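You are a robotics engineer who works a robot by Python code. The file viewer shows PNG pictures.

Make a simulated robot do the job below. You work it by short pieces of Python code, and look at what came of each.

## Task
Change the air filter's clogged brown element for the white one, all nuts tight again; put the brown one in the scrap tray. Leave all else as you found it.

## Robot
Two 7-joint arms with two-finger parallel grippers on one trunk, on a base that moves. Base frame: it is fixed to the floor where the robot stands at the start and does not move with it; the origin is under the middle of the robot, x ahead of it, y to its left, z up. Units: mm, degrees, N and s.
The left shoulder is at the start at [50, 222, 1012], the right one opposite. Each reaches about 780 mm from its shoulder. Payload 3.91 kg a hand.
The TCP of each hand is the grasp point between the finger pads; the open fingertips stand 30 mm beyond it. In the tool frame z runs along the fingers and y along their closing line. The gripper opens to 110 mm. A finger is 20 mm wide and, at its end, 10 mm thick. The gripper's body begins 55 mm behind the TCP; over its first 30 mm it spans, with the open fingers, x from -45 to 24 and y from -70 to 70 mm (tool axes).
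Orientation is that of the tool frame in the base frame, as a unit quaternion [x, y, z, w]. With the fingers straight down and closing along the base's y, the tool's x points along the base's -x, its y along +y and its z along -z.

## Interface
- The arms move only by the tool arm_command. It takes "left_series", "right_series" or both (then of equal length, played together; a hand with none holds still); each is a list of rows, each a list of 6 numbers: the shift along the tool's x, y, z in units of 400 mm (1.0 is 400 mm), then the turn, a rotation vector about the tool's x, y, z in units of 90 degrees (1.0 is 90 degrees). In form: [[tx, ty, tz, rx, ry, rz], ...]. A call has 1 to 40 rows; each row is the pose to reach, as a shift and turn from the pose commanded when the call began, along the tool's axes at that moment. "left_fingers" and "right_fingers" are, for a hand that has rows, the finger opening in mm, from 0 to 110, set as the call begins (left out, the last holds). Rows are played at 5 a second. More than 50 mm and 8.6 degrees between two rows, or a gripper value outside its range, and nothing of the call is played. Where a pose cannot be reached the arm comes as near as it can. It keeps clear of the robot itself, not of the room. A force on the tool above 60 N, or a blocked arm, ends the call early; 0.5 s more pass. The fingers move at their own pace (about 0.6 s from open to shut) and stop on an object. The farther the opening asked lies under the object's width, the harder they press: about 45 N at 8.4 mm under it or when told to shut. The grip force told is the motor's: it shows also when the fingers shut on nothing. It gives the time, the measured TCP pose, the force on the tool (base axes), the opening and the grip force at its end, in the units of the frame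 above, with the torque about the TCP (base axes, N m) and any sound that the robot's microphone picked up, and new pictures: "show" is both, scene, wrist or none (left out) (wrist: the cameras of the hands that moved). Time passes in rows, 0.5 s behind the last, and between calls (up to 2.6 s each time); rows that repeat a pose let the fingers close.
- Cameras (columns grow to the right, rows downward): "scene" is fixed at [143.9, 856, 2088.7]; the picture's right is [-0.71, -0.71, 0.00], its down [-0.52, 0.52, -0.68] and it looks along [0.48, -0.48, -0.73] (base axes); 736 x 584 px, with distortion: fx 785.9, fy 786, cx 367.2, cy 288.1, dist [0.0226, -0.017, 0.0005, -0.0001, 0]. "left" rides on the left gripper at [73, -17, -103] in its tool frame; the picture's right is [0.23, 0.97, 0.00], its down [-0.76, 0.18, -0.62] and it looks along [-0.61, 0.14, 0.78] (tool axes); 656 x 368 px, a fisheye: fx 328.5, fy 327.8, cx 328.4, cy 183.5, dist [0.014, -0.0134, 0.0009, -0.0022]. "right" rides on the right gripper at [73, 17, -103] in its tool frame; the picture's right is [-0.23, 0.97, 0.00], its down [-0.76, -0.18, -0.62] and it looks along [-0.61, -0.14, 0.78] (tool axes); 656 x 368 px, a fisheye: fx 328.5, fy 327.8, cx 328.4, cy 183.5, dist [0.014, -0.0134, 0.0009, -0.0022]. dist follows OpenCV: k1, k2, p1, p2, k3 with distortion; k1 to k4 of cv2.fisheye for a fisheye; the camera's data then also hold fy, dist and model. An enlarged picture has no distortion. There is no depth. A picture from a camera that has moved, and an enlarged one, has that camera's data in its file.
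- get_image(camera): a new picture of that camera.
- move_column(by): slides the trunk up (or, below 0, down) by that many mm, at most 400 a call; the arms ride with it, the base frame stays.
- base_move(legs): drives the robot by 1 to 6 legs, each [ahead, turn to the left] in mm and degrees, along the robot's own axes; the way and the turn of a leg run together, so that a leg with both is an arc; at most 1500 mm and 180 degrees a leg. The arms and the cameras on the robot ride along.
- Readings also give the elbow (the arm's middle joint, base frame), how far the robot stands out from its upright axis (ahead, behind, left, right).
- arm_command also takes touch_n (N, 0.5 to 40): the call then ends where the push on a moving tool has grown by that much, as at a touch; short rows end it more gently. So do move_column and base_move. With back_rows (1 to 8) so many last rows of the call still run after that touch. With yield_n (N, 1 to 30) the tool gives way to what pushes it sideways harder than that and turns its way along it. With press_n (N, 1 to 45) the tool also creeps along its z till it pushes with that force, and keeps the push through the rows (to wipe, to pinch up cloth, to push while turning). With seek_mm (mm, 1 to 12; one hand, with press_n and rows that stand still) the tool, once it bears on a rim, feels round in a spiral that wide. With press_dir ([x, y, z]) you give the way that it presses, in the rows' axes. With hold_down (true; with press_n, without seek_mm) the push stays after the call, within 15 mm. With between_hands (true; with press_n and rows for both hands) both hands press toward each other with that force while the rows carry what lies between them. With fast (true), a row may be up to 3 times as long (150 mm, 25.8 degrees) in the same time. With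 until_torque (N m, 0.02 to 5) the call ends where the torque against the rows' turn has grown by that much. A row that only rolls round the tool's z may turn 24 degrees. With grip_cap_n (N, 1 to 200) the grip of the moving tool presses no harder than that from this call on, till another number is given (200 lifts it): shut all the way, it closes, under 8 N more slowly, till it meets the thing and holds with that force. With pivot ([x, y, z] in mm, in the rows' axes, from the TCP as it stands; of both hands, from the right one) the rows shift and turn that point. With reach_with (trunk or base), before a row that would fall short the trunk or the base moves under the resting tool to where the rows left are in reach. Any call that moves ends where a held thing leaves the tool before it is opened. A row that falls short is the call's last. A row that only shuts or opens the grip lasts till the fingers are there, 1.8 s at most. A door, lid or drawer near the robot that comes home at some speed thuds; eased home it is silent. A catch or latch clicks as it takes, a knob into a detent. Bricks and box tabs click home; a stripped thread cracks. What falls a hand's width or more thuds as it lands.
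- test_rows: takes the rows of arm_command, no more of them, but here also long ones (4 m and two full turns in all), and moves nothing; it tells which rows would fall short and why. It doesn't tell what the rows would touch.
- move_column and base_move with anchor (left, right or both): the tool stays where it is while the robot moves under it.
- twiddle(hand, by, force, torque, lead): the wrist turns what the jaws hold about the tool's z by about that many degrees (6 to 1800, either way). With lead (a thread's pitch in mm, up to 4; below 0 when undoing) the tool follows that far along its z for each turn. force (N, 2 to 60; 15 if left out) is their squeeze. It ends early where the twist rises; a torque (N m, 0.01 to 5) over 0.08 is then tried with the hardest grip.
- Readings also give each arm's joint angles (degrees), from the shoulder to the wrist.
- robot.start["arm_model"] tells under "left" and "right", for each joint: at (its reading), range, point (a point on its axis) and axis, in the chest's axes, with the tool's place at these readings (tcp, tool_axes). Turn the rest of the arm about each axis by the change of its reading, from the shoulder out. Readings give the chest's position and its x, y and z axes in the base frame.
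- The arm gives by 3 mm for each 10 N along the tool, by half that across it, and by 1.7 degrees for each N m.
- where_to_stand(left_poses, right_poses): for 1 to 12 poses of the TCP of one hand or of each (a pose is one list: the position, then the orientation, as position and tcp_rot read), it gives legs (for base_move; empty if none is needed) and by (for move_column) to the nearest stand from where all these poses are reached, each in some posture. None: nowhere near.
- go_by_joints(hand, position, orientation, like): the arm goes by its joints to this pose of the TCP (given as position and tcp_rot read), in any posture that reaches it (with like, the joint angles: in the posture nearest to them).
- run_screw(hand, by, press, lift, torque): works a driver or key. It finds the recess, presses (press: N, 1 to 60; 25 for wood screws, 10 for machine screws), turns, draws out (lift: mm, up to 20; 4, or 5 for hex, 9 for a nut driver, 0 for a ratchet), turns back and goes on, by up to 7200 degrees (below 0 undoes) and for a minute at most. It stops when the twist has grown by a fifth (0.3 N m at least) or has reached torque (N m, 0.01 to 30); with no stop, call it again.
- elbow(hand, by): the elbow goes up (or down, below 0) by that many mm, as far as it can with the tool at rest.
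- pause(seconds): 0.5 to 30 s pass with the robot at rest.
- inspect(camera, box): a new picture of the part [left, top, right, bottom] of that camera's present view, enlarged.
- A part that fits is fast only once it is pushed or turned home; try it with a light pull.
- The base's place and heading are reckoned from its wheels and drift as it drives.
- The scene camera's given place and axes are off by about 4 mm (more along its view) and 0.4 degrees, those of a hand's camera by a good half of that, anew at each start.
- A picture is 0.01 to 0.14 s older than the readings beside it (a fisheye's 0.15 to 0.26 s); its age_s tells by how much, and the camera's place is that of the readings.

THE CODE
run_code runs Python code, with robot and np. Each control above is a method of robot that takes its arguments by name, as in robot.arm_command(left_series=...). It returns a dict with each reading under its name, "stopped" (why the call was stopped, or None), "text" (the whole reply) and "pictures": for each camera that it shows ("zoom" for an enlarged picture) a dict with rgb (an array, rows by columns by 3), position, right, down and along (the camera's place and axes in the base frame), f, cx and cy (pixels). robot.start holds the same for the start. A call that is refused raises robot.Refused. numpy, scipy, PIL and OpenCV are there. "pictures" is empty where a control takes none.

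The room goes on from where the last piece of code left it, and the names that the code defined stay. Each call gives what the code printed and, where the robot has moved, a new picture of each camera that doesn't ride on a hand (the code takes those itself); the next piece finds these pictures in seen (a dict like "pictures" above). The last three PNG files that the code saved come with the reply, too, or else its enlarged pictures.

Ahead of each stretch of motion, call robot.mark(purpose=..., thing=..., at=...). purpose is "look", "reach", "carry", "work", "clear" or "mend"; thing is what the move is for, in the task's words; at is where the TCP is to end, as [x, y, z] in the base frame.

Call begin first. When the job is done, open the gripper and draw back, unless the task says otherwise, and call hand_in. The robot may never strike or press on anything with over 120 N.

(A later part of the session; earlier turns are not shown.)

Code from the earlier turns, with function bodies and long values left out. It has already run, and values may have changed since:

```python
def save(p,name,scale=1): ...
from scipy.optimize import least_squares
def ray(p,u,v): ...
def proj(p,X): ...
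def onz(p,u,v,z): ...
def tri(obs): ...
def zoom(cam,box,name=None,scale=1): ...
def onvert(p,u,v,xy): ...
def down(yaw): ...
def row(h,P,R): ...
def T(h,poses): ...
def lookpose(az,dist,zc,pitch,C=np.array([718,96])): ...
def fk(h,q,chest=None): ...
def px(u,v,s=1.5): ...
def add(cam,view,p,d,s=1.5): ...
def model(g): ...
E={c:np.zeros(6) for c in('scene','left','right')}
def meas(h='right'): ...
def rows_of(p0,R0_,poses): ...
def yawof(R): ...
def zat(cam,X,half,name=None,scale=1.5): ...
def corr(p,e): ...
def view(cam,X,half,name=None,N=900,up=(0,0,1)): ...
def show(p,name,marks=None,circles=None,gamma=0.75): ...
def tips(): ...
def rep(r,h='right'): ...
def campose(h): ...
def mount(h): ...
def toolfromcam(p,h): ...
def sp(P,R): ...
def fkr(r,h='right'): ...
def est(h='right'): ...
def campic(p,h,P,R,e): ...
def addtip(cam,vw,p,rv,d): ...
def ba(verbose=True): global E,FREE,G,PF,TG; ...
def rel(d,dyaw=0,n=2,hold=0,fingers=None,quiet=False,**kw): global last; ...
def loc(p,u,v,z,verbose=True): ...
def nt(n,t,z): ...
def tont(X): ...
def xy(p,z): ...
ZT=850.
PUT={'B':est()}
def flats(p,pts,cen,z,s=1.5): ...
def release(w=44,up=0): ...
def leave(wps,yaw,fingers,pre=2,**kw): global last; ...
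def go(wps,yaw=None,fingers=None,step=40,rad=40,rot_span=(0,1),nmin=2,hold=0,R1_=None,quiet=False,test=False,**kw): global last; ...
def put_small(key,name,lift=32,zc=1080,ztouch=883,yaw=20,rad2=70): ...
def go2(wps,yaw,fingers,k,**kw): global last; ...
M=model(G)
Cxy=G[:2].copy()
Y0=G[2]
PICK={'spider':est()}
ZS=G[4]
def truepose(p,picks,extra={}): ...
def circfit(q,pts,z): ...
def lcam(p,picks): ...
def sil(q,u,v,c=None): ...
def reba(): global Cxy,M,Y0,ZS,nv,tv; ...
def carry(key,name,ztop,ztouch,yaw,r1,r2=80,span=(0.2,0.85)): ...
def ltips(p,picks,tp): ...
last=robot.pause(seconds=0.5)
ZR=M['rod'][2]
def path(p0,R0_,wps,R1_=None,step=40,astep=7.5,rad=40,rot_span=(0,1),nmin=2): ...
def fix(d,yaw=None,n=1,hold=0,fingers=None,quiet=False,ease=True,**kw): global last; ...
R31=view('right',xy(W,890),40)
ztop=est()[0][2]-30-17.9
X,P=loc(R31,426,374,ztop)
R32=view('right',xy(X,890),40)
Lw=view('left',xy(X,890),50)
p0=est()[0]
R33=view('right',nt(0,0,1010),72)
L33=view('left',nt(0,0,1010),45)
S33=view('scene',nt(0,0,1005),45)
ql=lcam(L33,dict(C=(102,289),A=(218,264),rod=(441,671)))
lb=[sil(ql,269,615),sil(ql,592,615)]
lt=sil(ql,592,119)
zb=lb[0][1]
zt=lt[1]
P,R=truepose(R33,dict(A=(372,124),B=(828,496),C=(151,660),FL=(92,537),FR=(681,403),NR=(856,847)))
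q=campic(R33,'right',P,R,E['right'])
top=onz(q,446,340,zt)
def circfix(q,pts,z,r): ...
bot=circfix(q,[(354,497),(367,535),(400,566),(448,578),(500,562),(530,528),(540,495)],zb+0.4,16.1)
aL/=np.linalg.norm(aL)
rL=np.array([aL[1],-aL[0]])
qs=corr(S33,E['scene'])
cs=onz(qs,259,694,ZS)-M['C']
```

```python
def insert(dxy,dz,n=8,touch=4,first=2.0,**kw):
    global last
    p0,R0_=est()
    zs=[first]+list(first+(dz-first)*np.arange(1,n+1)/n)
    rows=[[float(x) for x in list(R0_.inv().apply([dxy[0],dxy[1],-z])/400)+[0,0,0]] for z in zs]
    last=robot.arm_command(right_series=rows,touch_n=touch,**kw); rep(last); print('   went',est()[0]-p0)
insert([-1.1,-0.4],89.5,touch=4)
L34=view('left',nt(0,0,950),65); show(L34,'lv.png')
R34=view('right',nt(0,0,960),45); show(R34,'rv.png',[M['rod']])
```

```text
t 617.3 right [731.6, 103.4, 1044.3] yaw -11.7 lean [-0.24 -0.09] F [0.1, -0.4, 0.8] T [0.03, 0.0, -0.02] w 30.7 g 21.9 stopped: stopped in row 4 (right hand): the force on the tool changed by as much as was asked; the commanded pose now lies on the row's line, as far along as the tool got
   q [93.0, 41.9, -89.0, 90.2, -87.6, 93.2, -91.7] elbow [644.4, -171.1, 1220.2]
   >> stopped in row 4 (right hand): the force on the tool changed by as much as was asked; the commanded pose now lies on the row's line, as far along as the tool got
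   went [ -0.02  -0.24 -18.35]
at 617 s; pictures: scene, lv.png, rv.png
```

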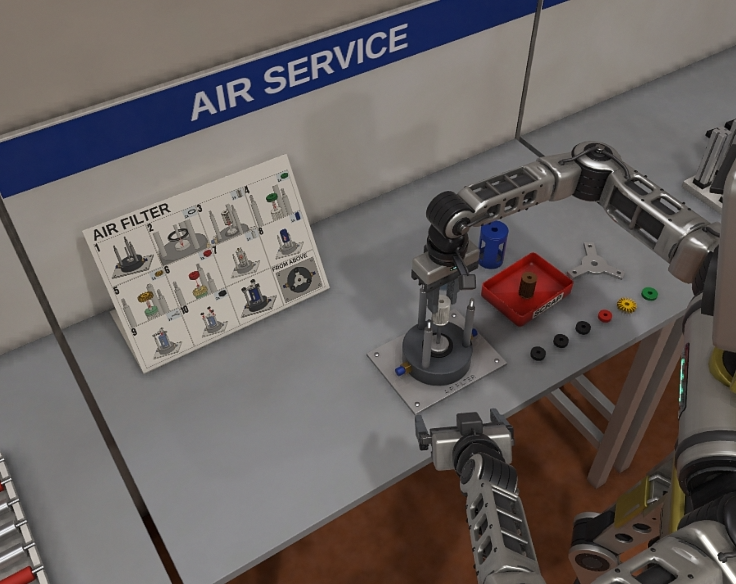

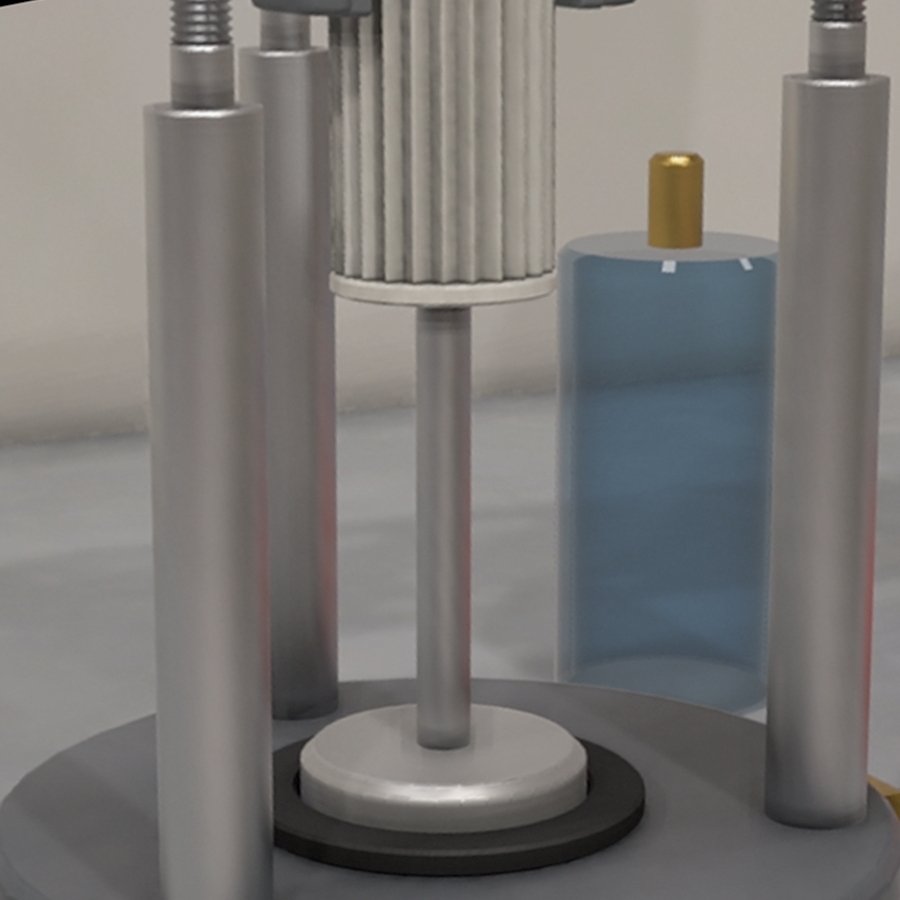

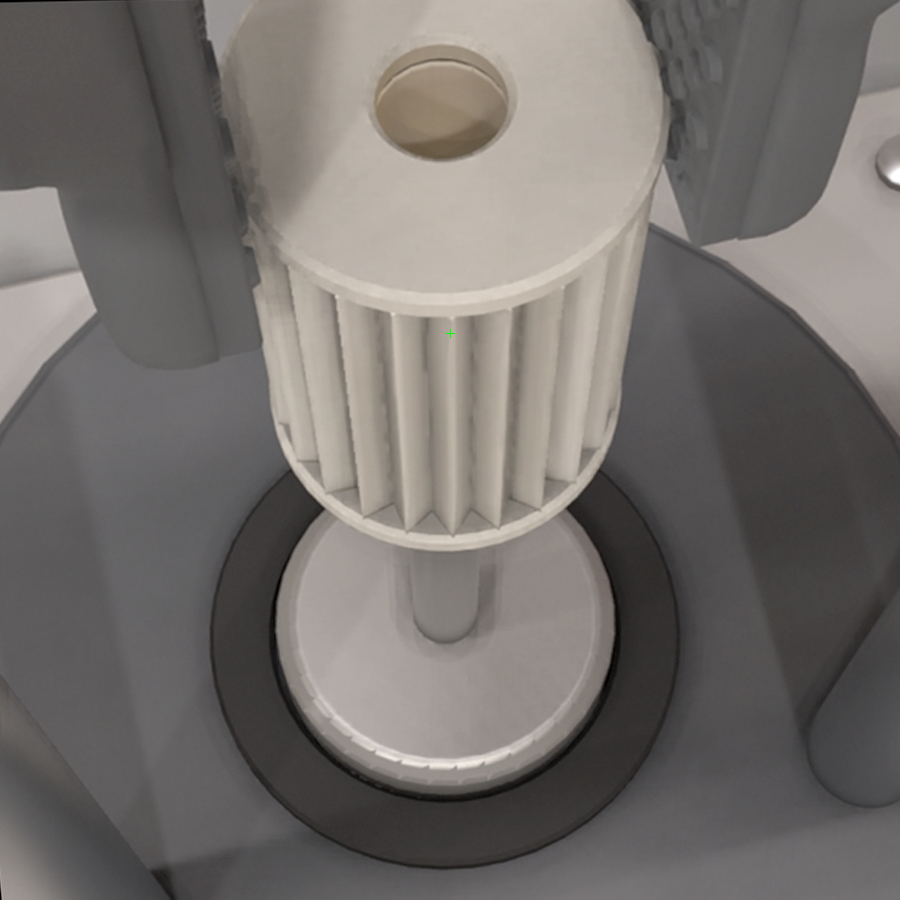

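```python
R35=view('right',nt(0,0,995),72); show(R35,'rv.png',[M[k] for k in('A','B','C','rod')])
L35=view('left',nt(0,0,1000),45); show(L35,'lv.png')
S35=view('scene',nt(0,0,990),45); show(S35,'sv.png',[M['rod']])
```

```text
at 617 s; pictures: rv.png, lv.png, sv.png
```

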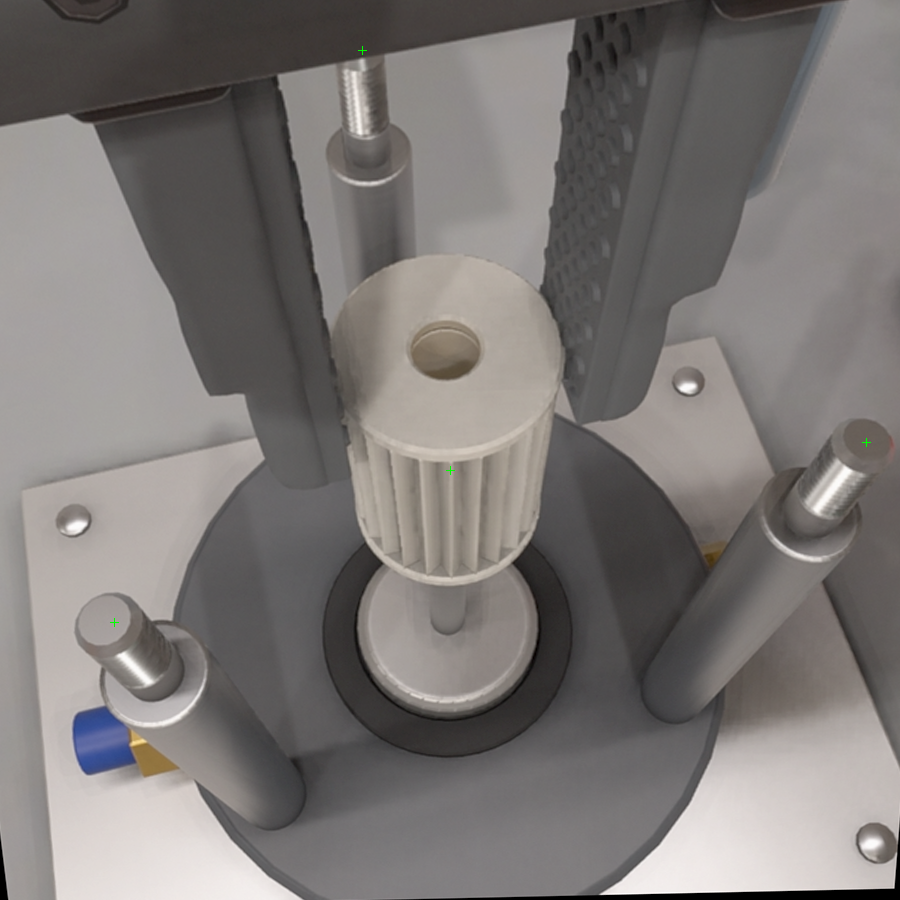

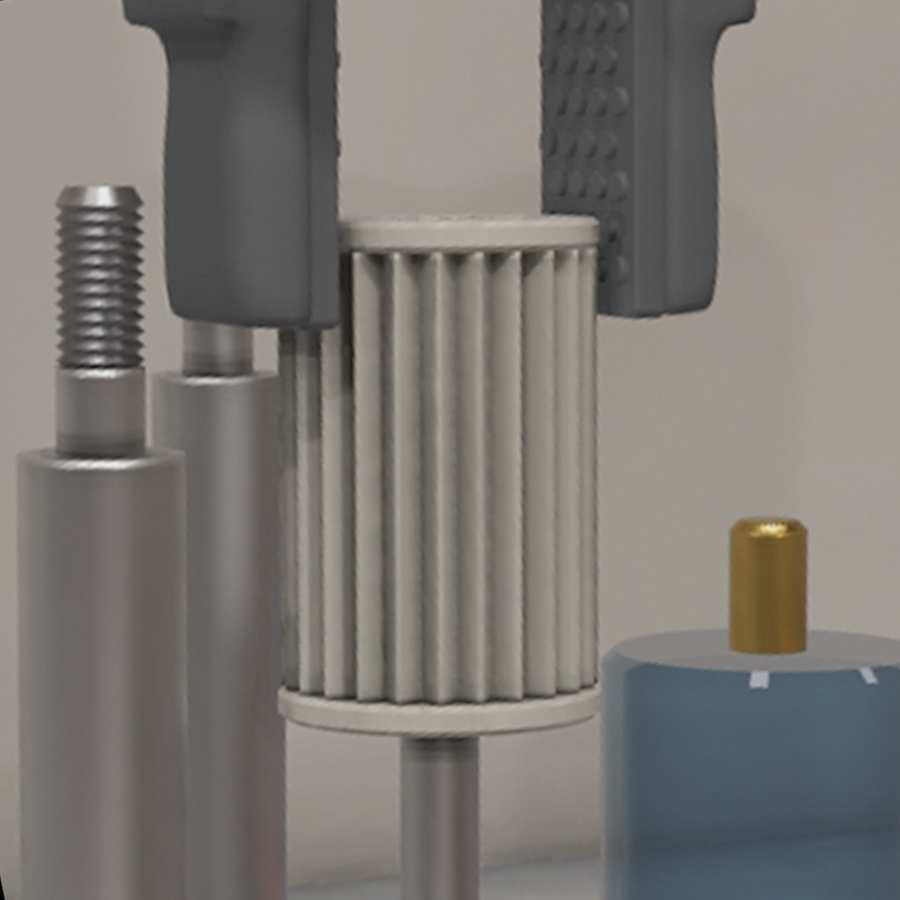

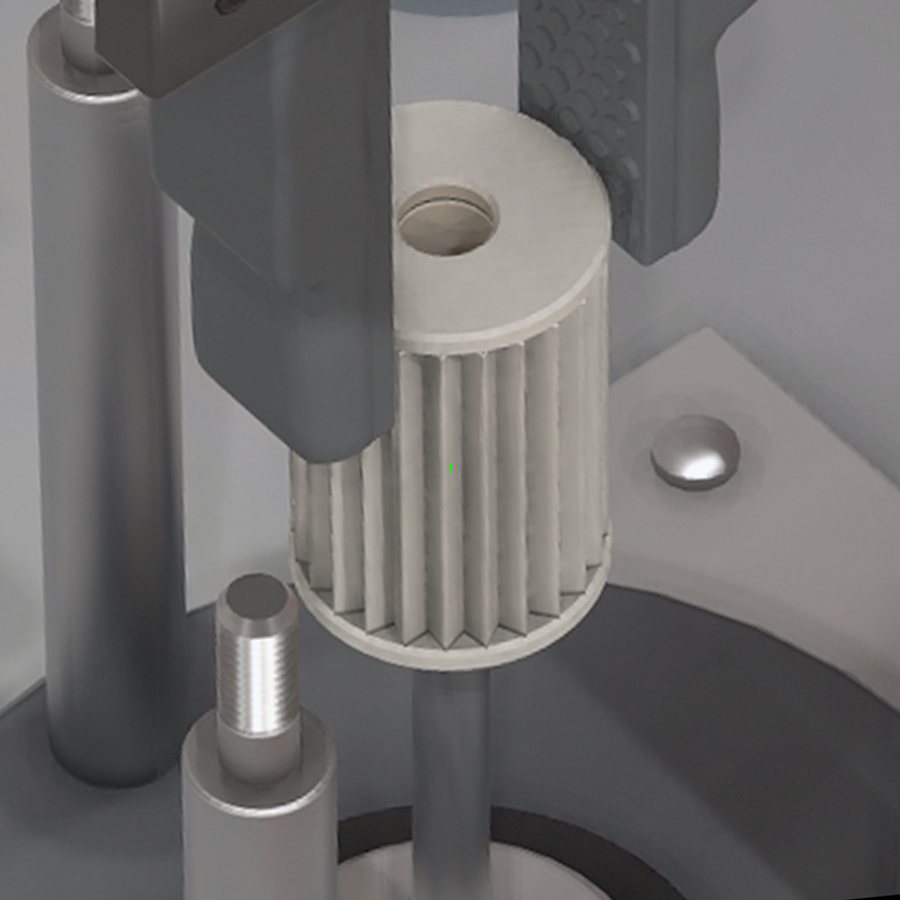

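```python
ql=lcam(L35,dict(C=(99,189)))
lb=[sil(ql,278,710),sil(ql,600,710)]; lt=sil(ql,600,219); print(lb,lt)
zb=lb[0][1]; zt=lt[1]
P,R=truepose(R35,dict(B=(867,444),C=(103,621),FL=(73,520),FR=(688,381),NR=(876,842)))
q=campic(R35,'right',P,R,E['right'])
top=onz(q,446,348,zt); print('top',top[:2]-Cxy, 'in tool',R.inv().apply(top-P))
bot=circfix(q,[(355,505),(368,542),(400,573),(448,585),(500,569),(530,535),(541,503)],zb+0.4,16.1); print('bottom',bot[0]-Cxy,bot[1])
qs=corr(S35,E['scene']); cs=onz(qs,258,597,ZS)-M['C']; print('scene C err',cs)
print('scene top',(onz(qs,448,218,zt)-cs)[:2]-Cxy)
```

```text
lcam [-0.11 -0.21  0.69 -0.01 -0.01 -0.01] [ 0.02 -0.06]
[(-16.31, 973.42), (16.12, 973.4)] (15.94, 1022.8)
true [ 730.86  103.46 1042.31] corr [ 0.23 -0.26 -1.37 -0.03  0.    0.1 ] res [-0.8  -1.46  0.82  1.39 -0.54  0.18  0.14 -0.3   0.2   0.09]
top [ 1.35 -0.84] in tool [-1.02  0.05 19.5 ]
bottom [ 0.62 -0.61] [ 0.25 -0.02  0.06  0.03 -0.07 -0.13  0.42]
scene C err [ 0.18 -0.53  0.  ]
scene top [ 0.92 -0.63]
at 617 s; pictures: none, as the robot has not moved
```

```python
insert([-0.8,0.7],70,n=7,touch=4,first=-0.7)
L34=view('left',nt(0,0,950),65); show(L34,'lv.png')
R34=view('right',nt(0,0,960),45); show(R34,'rv.png',[M['rod']])
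```

```text
t 621.0 right [729.5, 104.3, 976.1] yaw -11.7 lean [-0.13 -0.1 ] F [0.1, 0.1, 1.1] T [-0.01, 0.0, 0.02] w 30.7 g 22.5 stopped: stopped in row 8 (right hand): the force on the tool changed by as much as was asked; the commanded pose now lies on the row's line, as far along as the tool got
   q [86.1, 41.9, -91.7, 90.3, -92.8, 85.9, -91.5] elbow [644.1, -169.8, 1187.9]
   >> stopped in row 8 (right hand): the force on the tool changed by as much as was asked; the commanded pose now lies on the row's line, as far along as the tool got
   went [ -1.58   0.46 -67.53]
at 621 s; pictures: scene, lv.png, rv.png
```

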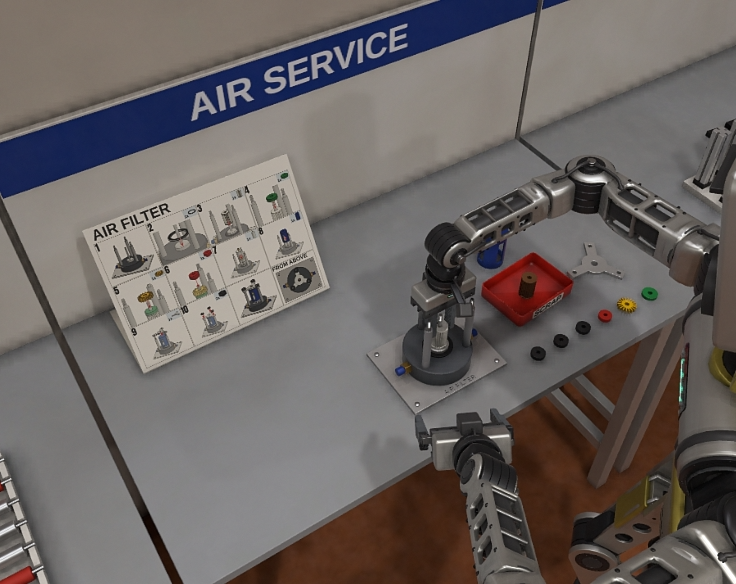

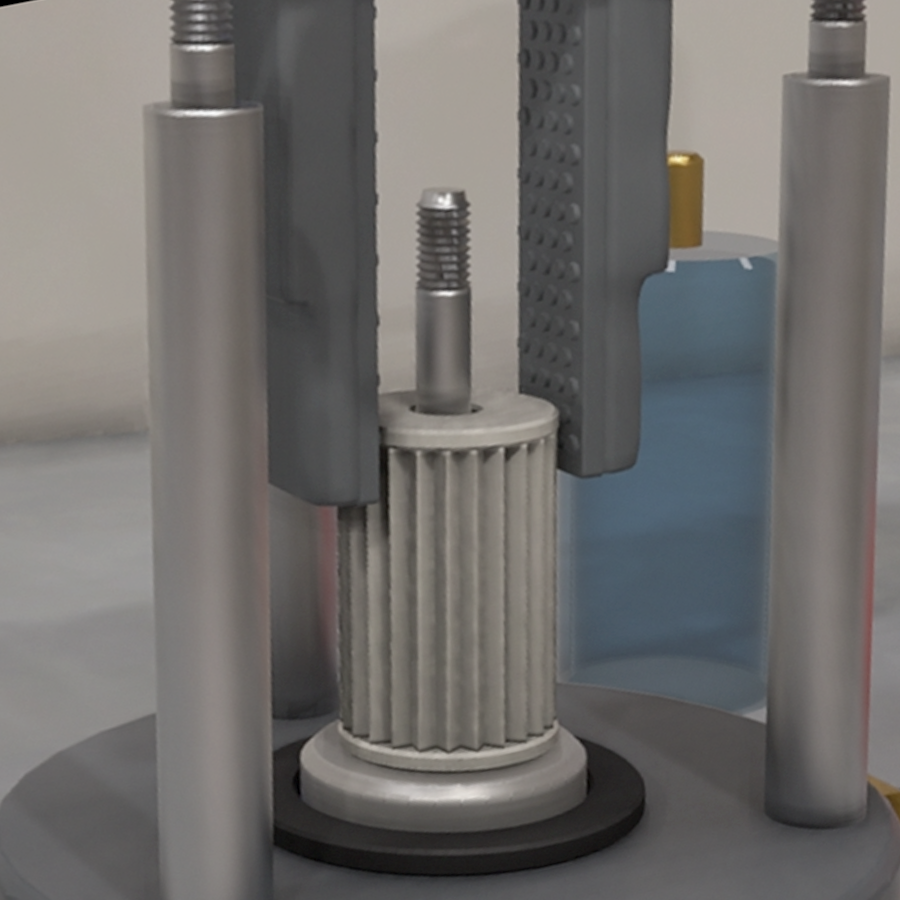

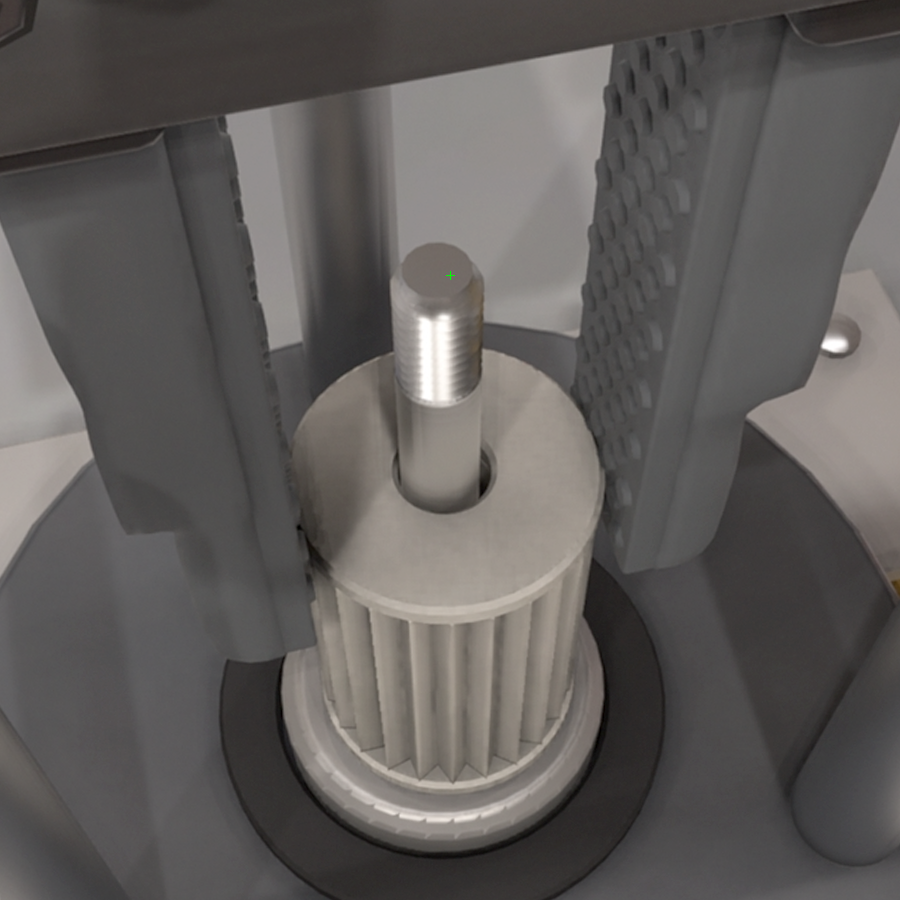

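```python
def fetch(key,name,wopen,ztop=1105,r1=38,r2=80,dz=18,half=35,zpart=8,k=None,yaw=None):
    Pp,Rp_=PUT[key]; p0=est()[0]
    robot.mark(purpose='reach',thing=name,at=list(Pp))
    wps=[xy(p0,ztop),xy(Pp,ztop-10),Pp+[0,0,dz]]
    yaw=yawof(Rp_) if yaw is None else yaw
    if k is None: go(wps,yaw=yaw,rad=[r1,r2],rot_span=(0.2,0.85),fingers=wopen)
    else: go2(wps,yaw,wopen,k,rad=[r1,r2],rot_span=(0.2,0.85))
    p=view('right',xy(Pp,ZT+zpart),half); show(p,'rv.png',[xy(Pp,ZT+zpart)]); return p
robot.mark(purpose='clear',thing='white element',at=list(meas()[0])); release(43)
R36=fetch('green','green washer of the air filter',43)
L36=view('left',nt(0,0,950),65); show(L36,'lv.png')
```

```text
t 626.6 right [533.2, -348.4, 898.4] yaw -11.7 lean [-0.13 -0.1 ] F [0.4, -0.7, 0.5] T [0.04, 0.0, -0.02] w 43.0 g 0.0 stopped: None
   q [79.7, 134.0, -112.9, 123.5, -101.5, 61.2, -148.9] elbow [291.9, -413.5, 1233.4]
   err [-0.66 -0.49 -0.26] rows 22
at 627 s; pictures: scene, rv.png, lv.png
```

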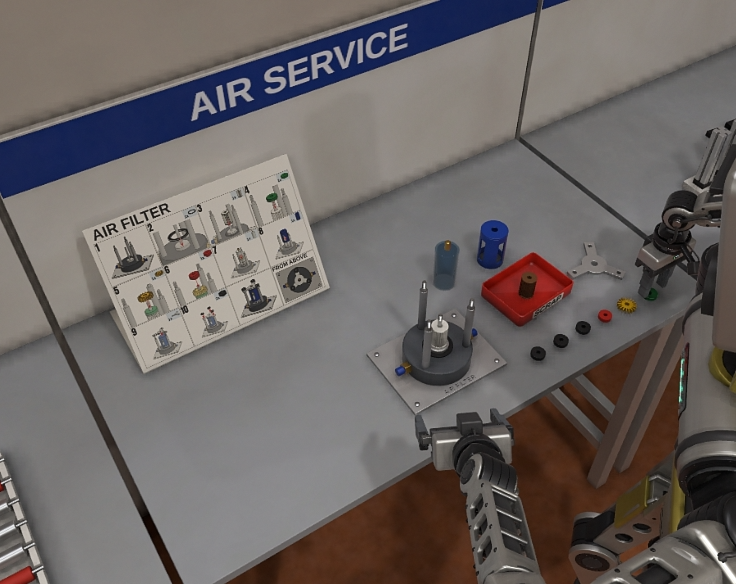

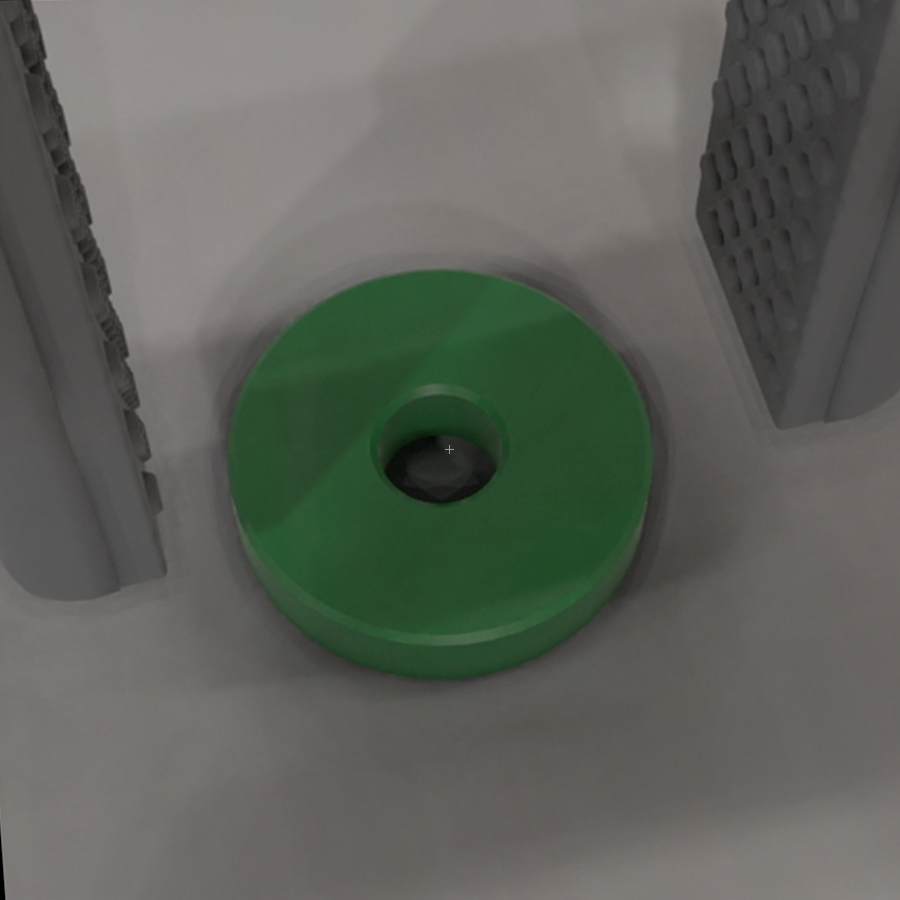

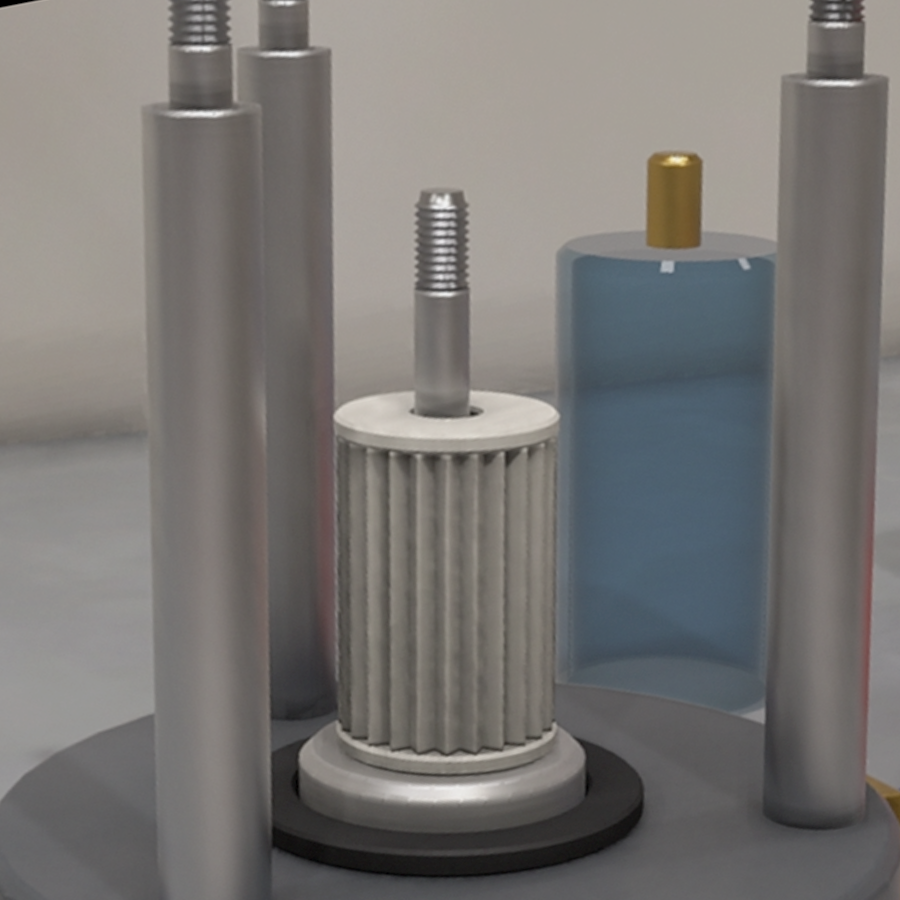

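```python
X,P=loc(R36,440,442,ZT+8)
fix([X[0]-P[0],X[1]-P[1],881.9-P[2]],n=2,fingers=41)
rel([0,0,0],n=1,hold=3,fingers=15,grip_cap_n=22)
print(est()[0])
R37=view('right',xy(X,858),35); show(R37,'rv0.png')
if 29<last['right_grip_width']<35:
    robot.mark(purpose='carry',thing='green washer of the air filter',at=list(nt(0,0,987)))
    p0=est()[0]
    go([xy(p0,1100),nt(0,0,1105),nt(0,0,1024)],yaw=Y0,rad=[150,38])
    R38=view('right',nt(0,0,1000),72); show(R38,'rv.png',[M[k] for k in('B','C','rod')])
    L38=view('left',nt(0,0,1000),45); show(L38,'lv.png')
```

```text
point [ 533.51 -347.84  858.  ] tcp [ 532.63 -347.59  898.41] offset from axis [ 1.   -0.12] offset from tcp [ 0.88 -0.25]
t 627.4 right [533.1, -347.4, 881.9] yaw -11.6 lean [0.01 0.11] F [-0.2, -0.1, -0.3] T [0.06, 0.0, 0.01] w 40.7 g 0.0 stopped: None
   q [80.3, 132.2, -116.4, 121.9, -103.2, 58.1, -148.1] elbow [296.3, -410.4, 1228.1]
t 628.8 right [533.2, -347.2, 882.0] yaw -11.6 lean [0.01 0.11] F [0.6, 0.4, 0.3] T [-0.01, -0.03, 0.03] w 32.0 g 20.7 stopped: None
   q [80.3, 132.2, -116.4, 122.0, -103.2, 58.1, -148.1] elbow [296.3, -410.4, 1228.1]
[ 533.3  -346.95  881.93]
t 633.2 right [731.8, 103.9, 1026.5] yaw -11.7 lean [ 0.34 -0.04] F [-1.9, -0.1, -0.6] T [0.01, 0.0, 0.02] w 32.0 g 20.7 stopped: None
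   q [85.3, 41.8, -81.2, 90.7, -93.7, 95.5, -91.5] elbow [645.8, -171.8, 1188.4]
   err [0.64 0.63 1.86] rows 21
at 633 s; pictures: scene, rv0.png, rv.png, lv.png
```

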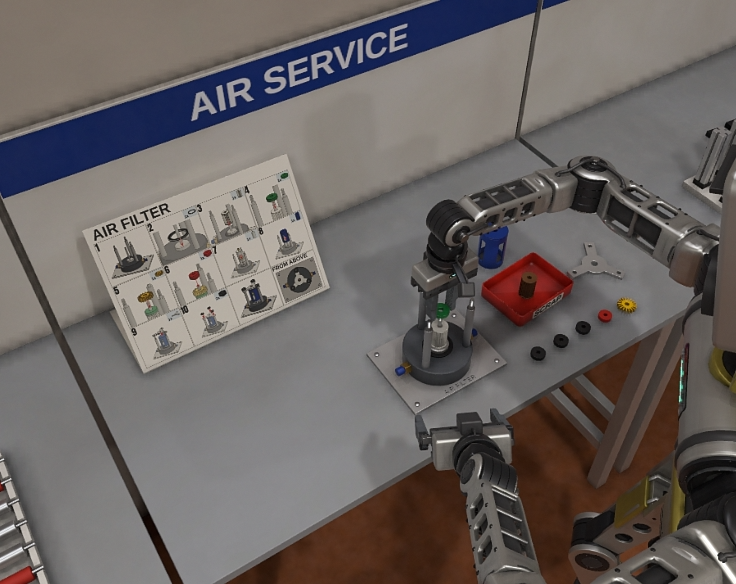

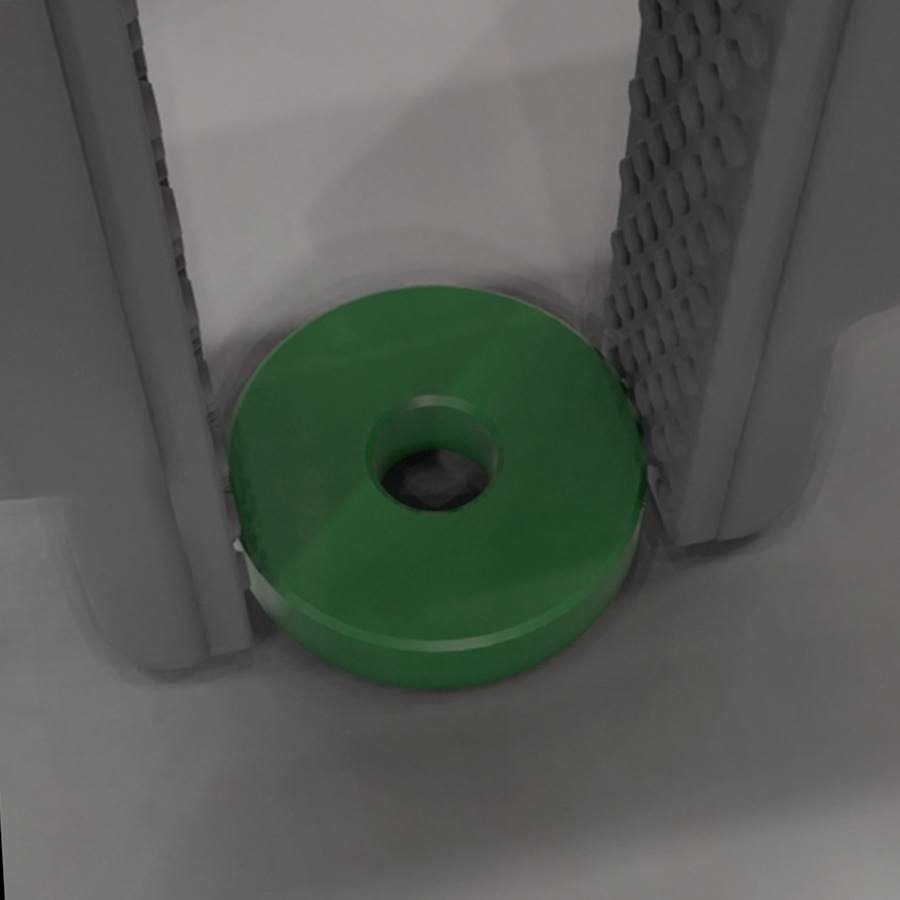

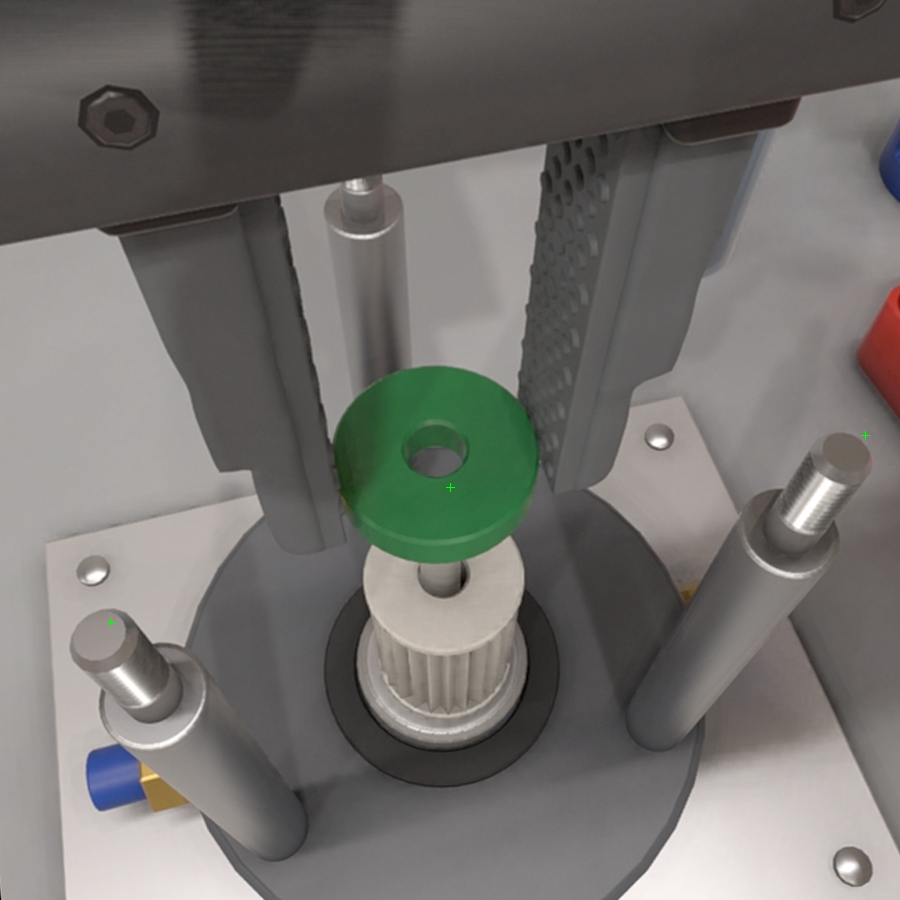

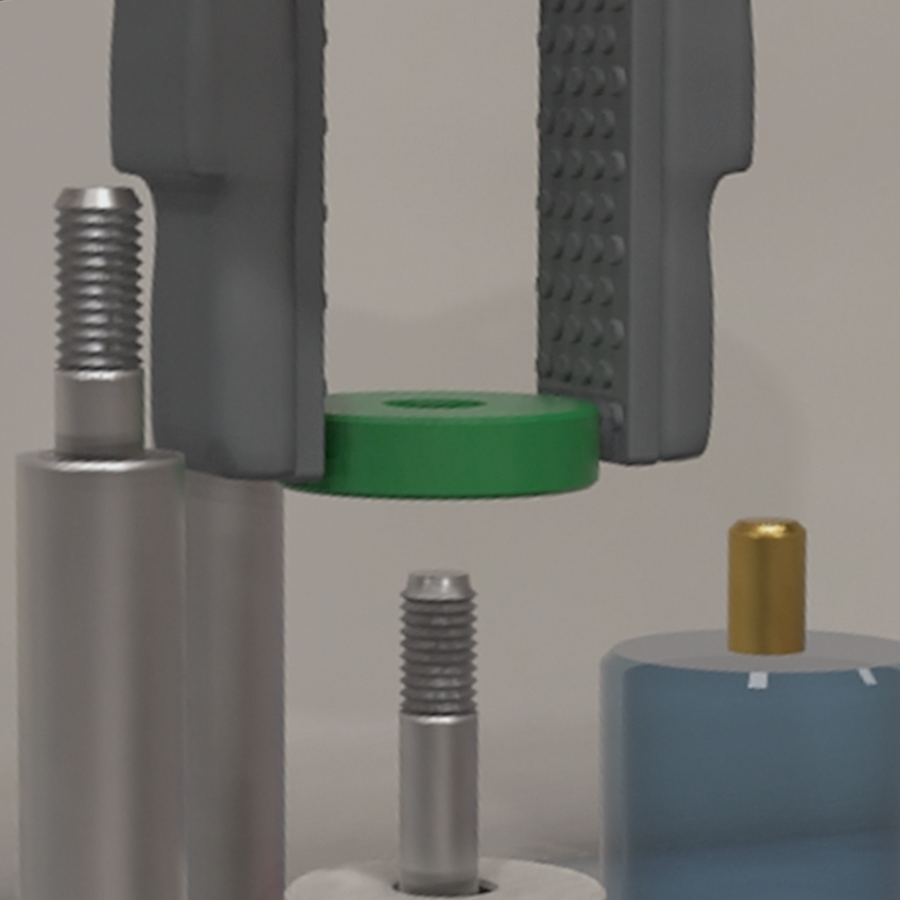

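```python
def offset(Lp_,lpicks,lhole,Rp_,rpicks,rhole,c=None):
    c=Cxy if c is None else np.array(c[:2])
    ql=lcam(Lp_,lpicks); s,z=sil(ql,*lhole,c=c)
    P,R=truepose(Rp_,rpicks); q=campic(Rp_,'right',P,R,E['right'])
    X=onz(q,*rhole,z); d=X[:2]-c
    a=c-ql['position'][:2]; a/=np.linalg.norm(a); rL=np.array([a[1],-a[0]])
    print('top z',z,'right cam',d,'sideways: right cam %.2f, left cam %.2f'%(d@rL,s),'in tool',R.inv().apply(X-P))
    d=d+rL*(s-d@rL)*0.7
    print('offset',d); return d,z
d,z=offset(L38,dict(C=(97,191),rod=(438,574)),(435,403),R38,dict(B=(843,455),C=(101,637),FL=(93,570),FR=(659,436),NR=(852,866)),(435,448))
```

```text
lcam [-0.33 -0.15  0.9   0.01 -0.01 -0.01] [ 0.07 -0.32 -0.05  0.28]
true [ 730.71  104.3  1028.76] corr [-0.35 -0.42  2.9  -0.01 -0.01  0.07] res [ 0.45 -0.64 -0.19  0.6  -0.4   0.36 -0.21 -0.05  0.16 -0.71]
top z 1004.55 right cam [0.46 0.22] sideways: right cam -0.46, left cam -0.29 in tool [-0.06 -0.01 24.21]
offset [0.39 0.13]
at 633 s; pictures: none, as the robot has not moved
```

```python
insert(-d,44,n=5,touch=3)
L39=view('left',nt(0,0,970),40); show(L39,'lv.png')
R39=view('right',nt(0,0,970),35); show(R39,'rv.png',[M['rod']])
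```

```text
t 635.0 right [731.6, 103.5, 1006.3] yaw -11.7 lean [ 0.23 -0.02] F [-0.3, 0.0, -0.8] T [0.02, -0.02, 0.0] w 32.0 g 20.8 stopped: stopped in row 4 (right hand): the force on the tool changed by as much as was asked; the commanded pose now lies on the row's line, as far along as the tool got
   q [83.3, 41.8, -82.0, 90.6, -95.2, 93.4, -91.6] elbow [647.9, -172.8, 1180.6]
   >> stopped in row 4 (right hand): the force on the tool changed by as much as was asked; the commanded pose now lies on the row's line, as far along as the tool got
   went [ -0.09  -0.18 -19.9 ]
at 635 s; pictures: scene, lv.png, rv.png
```

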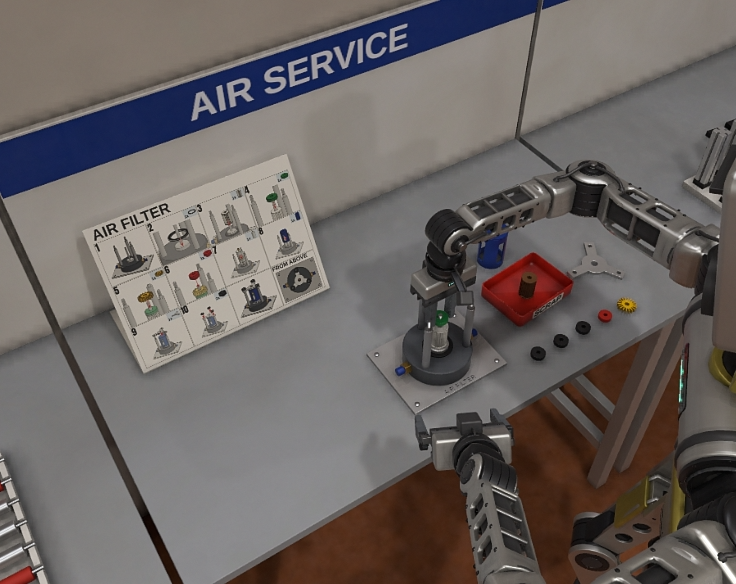

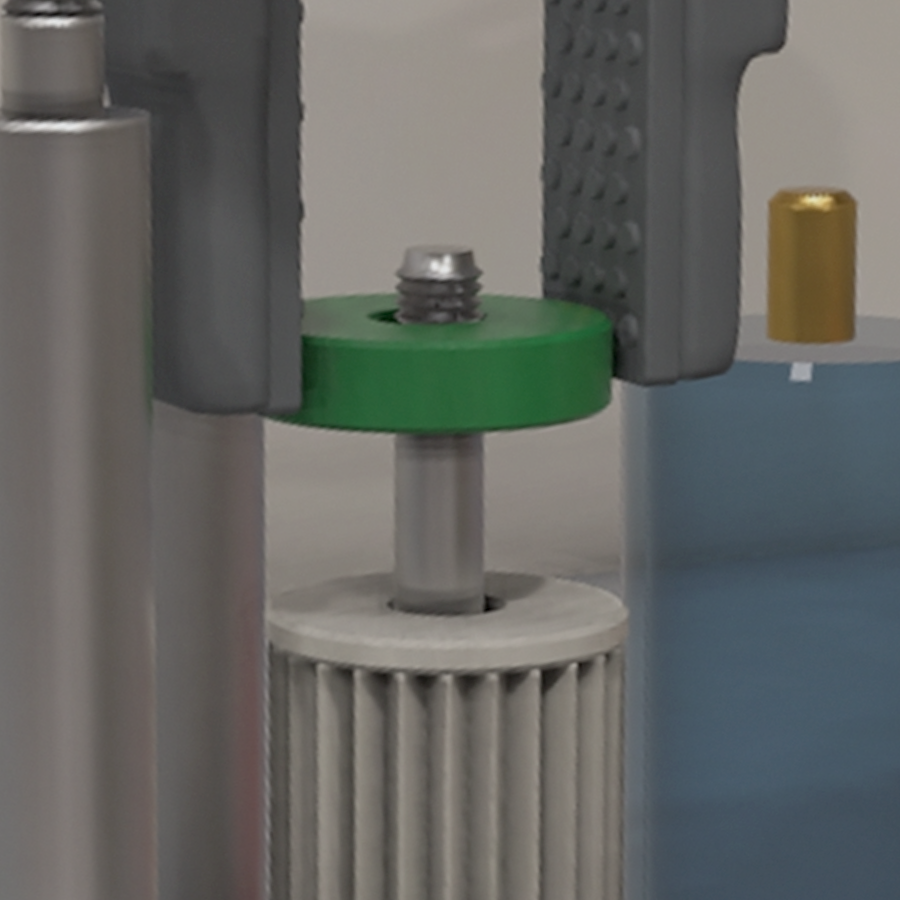

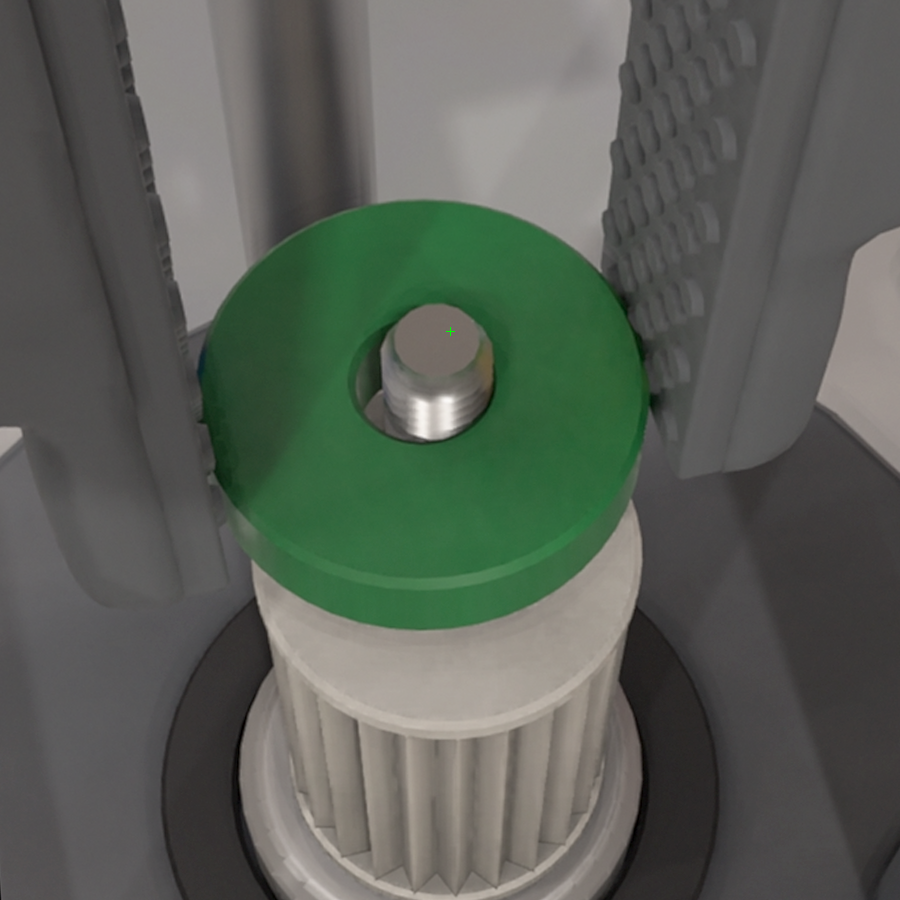

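```python
def onrod(Lp_,lrod,lhole,Rp_,rrod,rhole,ztopref=None):
    """offset of a held part from the rod that shows through it"""
    ql=lcam(Lp_,dict(rod=lrod)); s,z=sil(ql,*lhole)
    q=campic(Rp_,'right',*est(),E['right']); d=(onz(q,*rhole,z)-onz(q,*rrod,ZR))[:2]
    a=Cxy-ql['position'][:2]; a/=np.linalg.norm(a); rL=np.array([a[1],-a[0]])
    print('z',z,'right',d,d@rL,'left',s); return d+rL*(s-d@rL)*0.6,z
d,z=onrod(L39,(439,250),(427,318),R39,(436,340),(424,378)); print(d)
insert(-d,z-963+2.5,n=3,touch=3,first=-0.6)
L39=view('left',nt(0,0,970),40); show(L39,'lv.png')
R39=view('right',nt(0,0,970),35); show(R39,'rv.png',[M['rod']])
```

```text
lcam [-0.07 -0.16  0.4  -0.01 -0.01 -0.  ] [ 0.01 -0.04]
z 981.23 right [0.86 0.58] -0.9917563218766365 left -1.06
[0.89 0.61]
t 636.9 right [732.2, 103.3, 987.5] yaw -11.7 lean [0.35 0.08] F [-0.2, 0.1, 0.6] T [-0.03, 0.0, 0.03] w 32.0 g 20.5 stopped: stopped in row 4 (right hand): the force on the tool changed by as much as was asked; the commanded pose now lies on the row's line, as far along as the tool got
   q [81.4, 42.1, -82.7, 90.8, -96.6, 91.4, -91.7] elbow [645.6, -173.0, 1170.7]
   >> stopped in row 4 (right hand): the force on the tool changed by as much as was asked; the commanded pose now lies on the row's line, as far along as the tool got
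   went [  0.11  -1.32 -18.6 ]
at 637 s; pictures: scene, lv.png, rv.png
```

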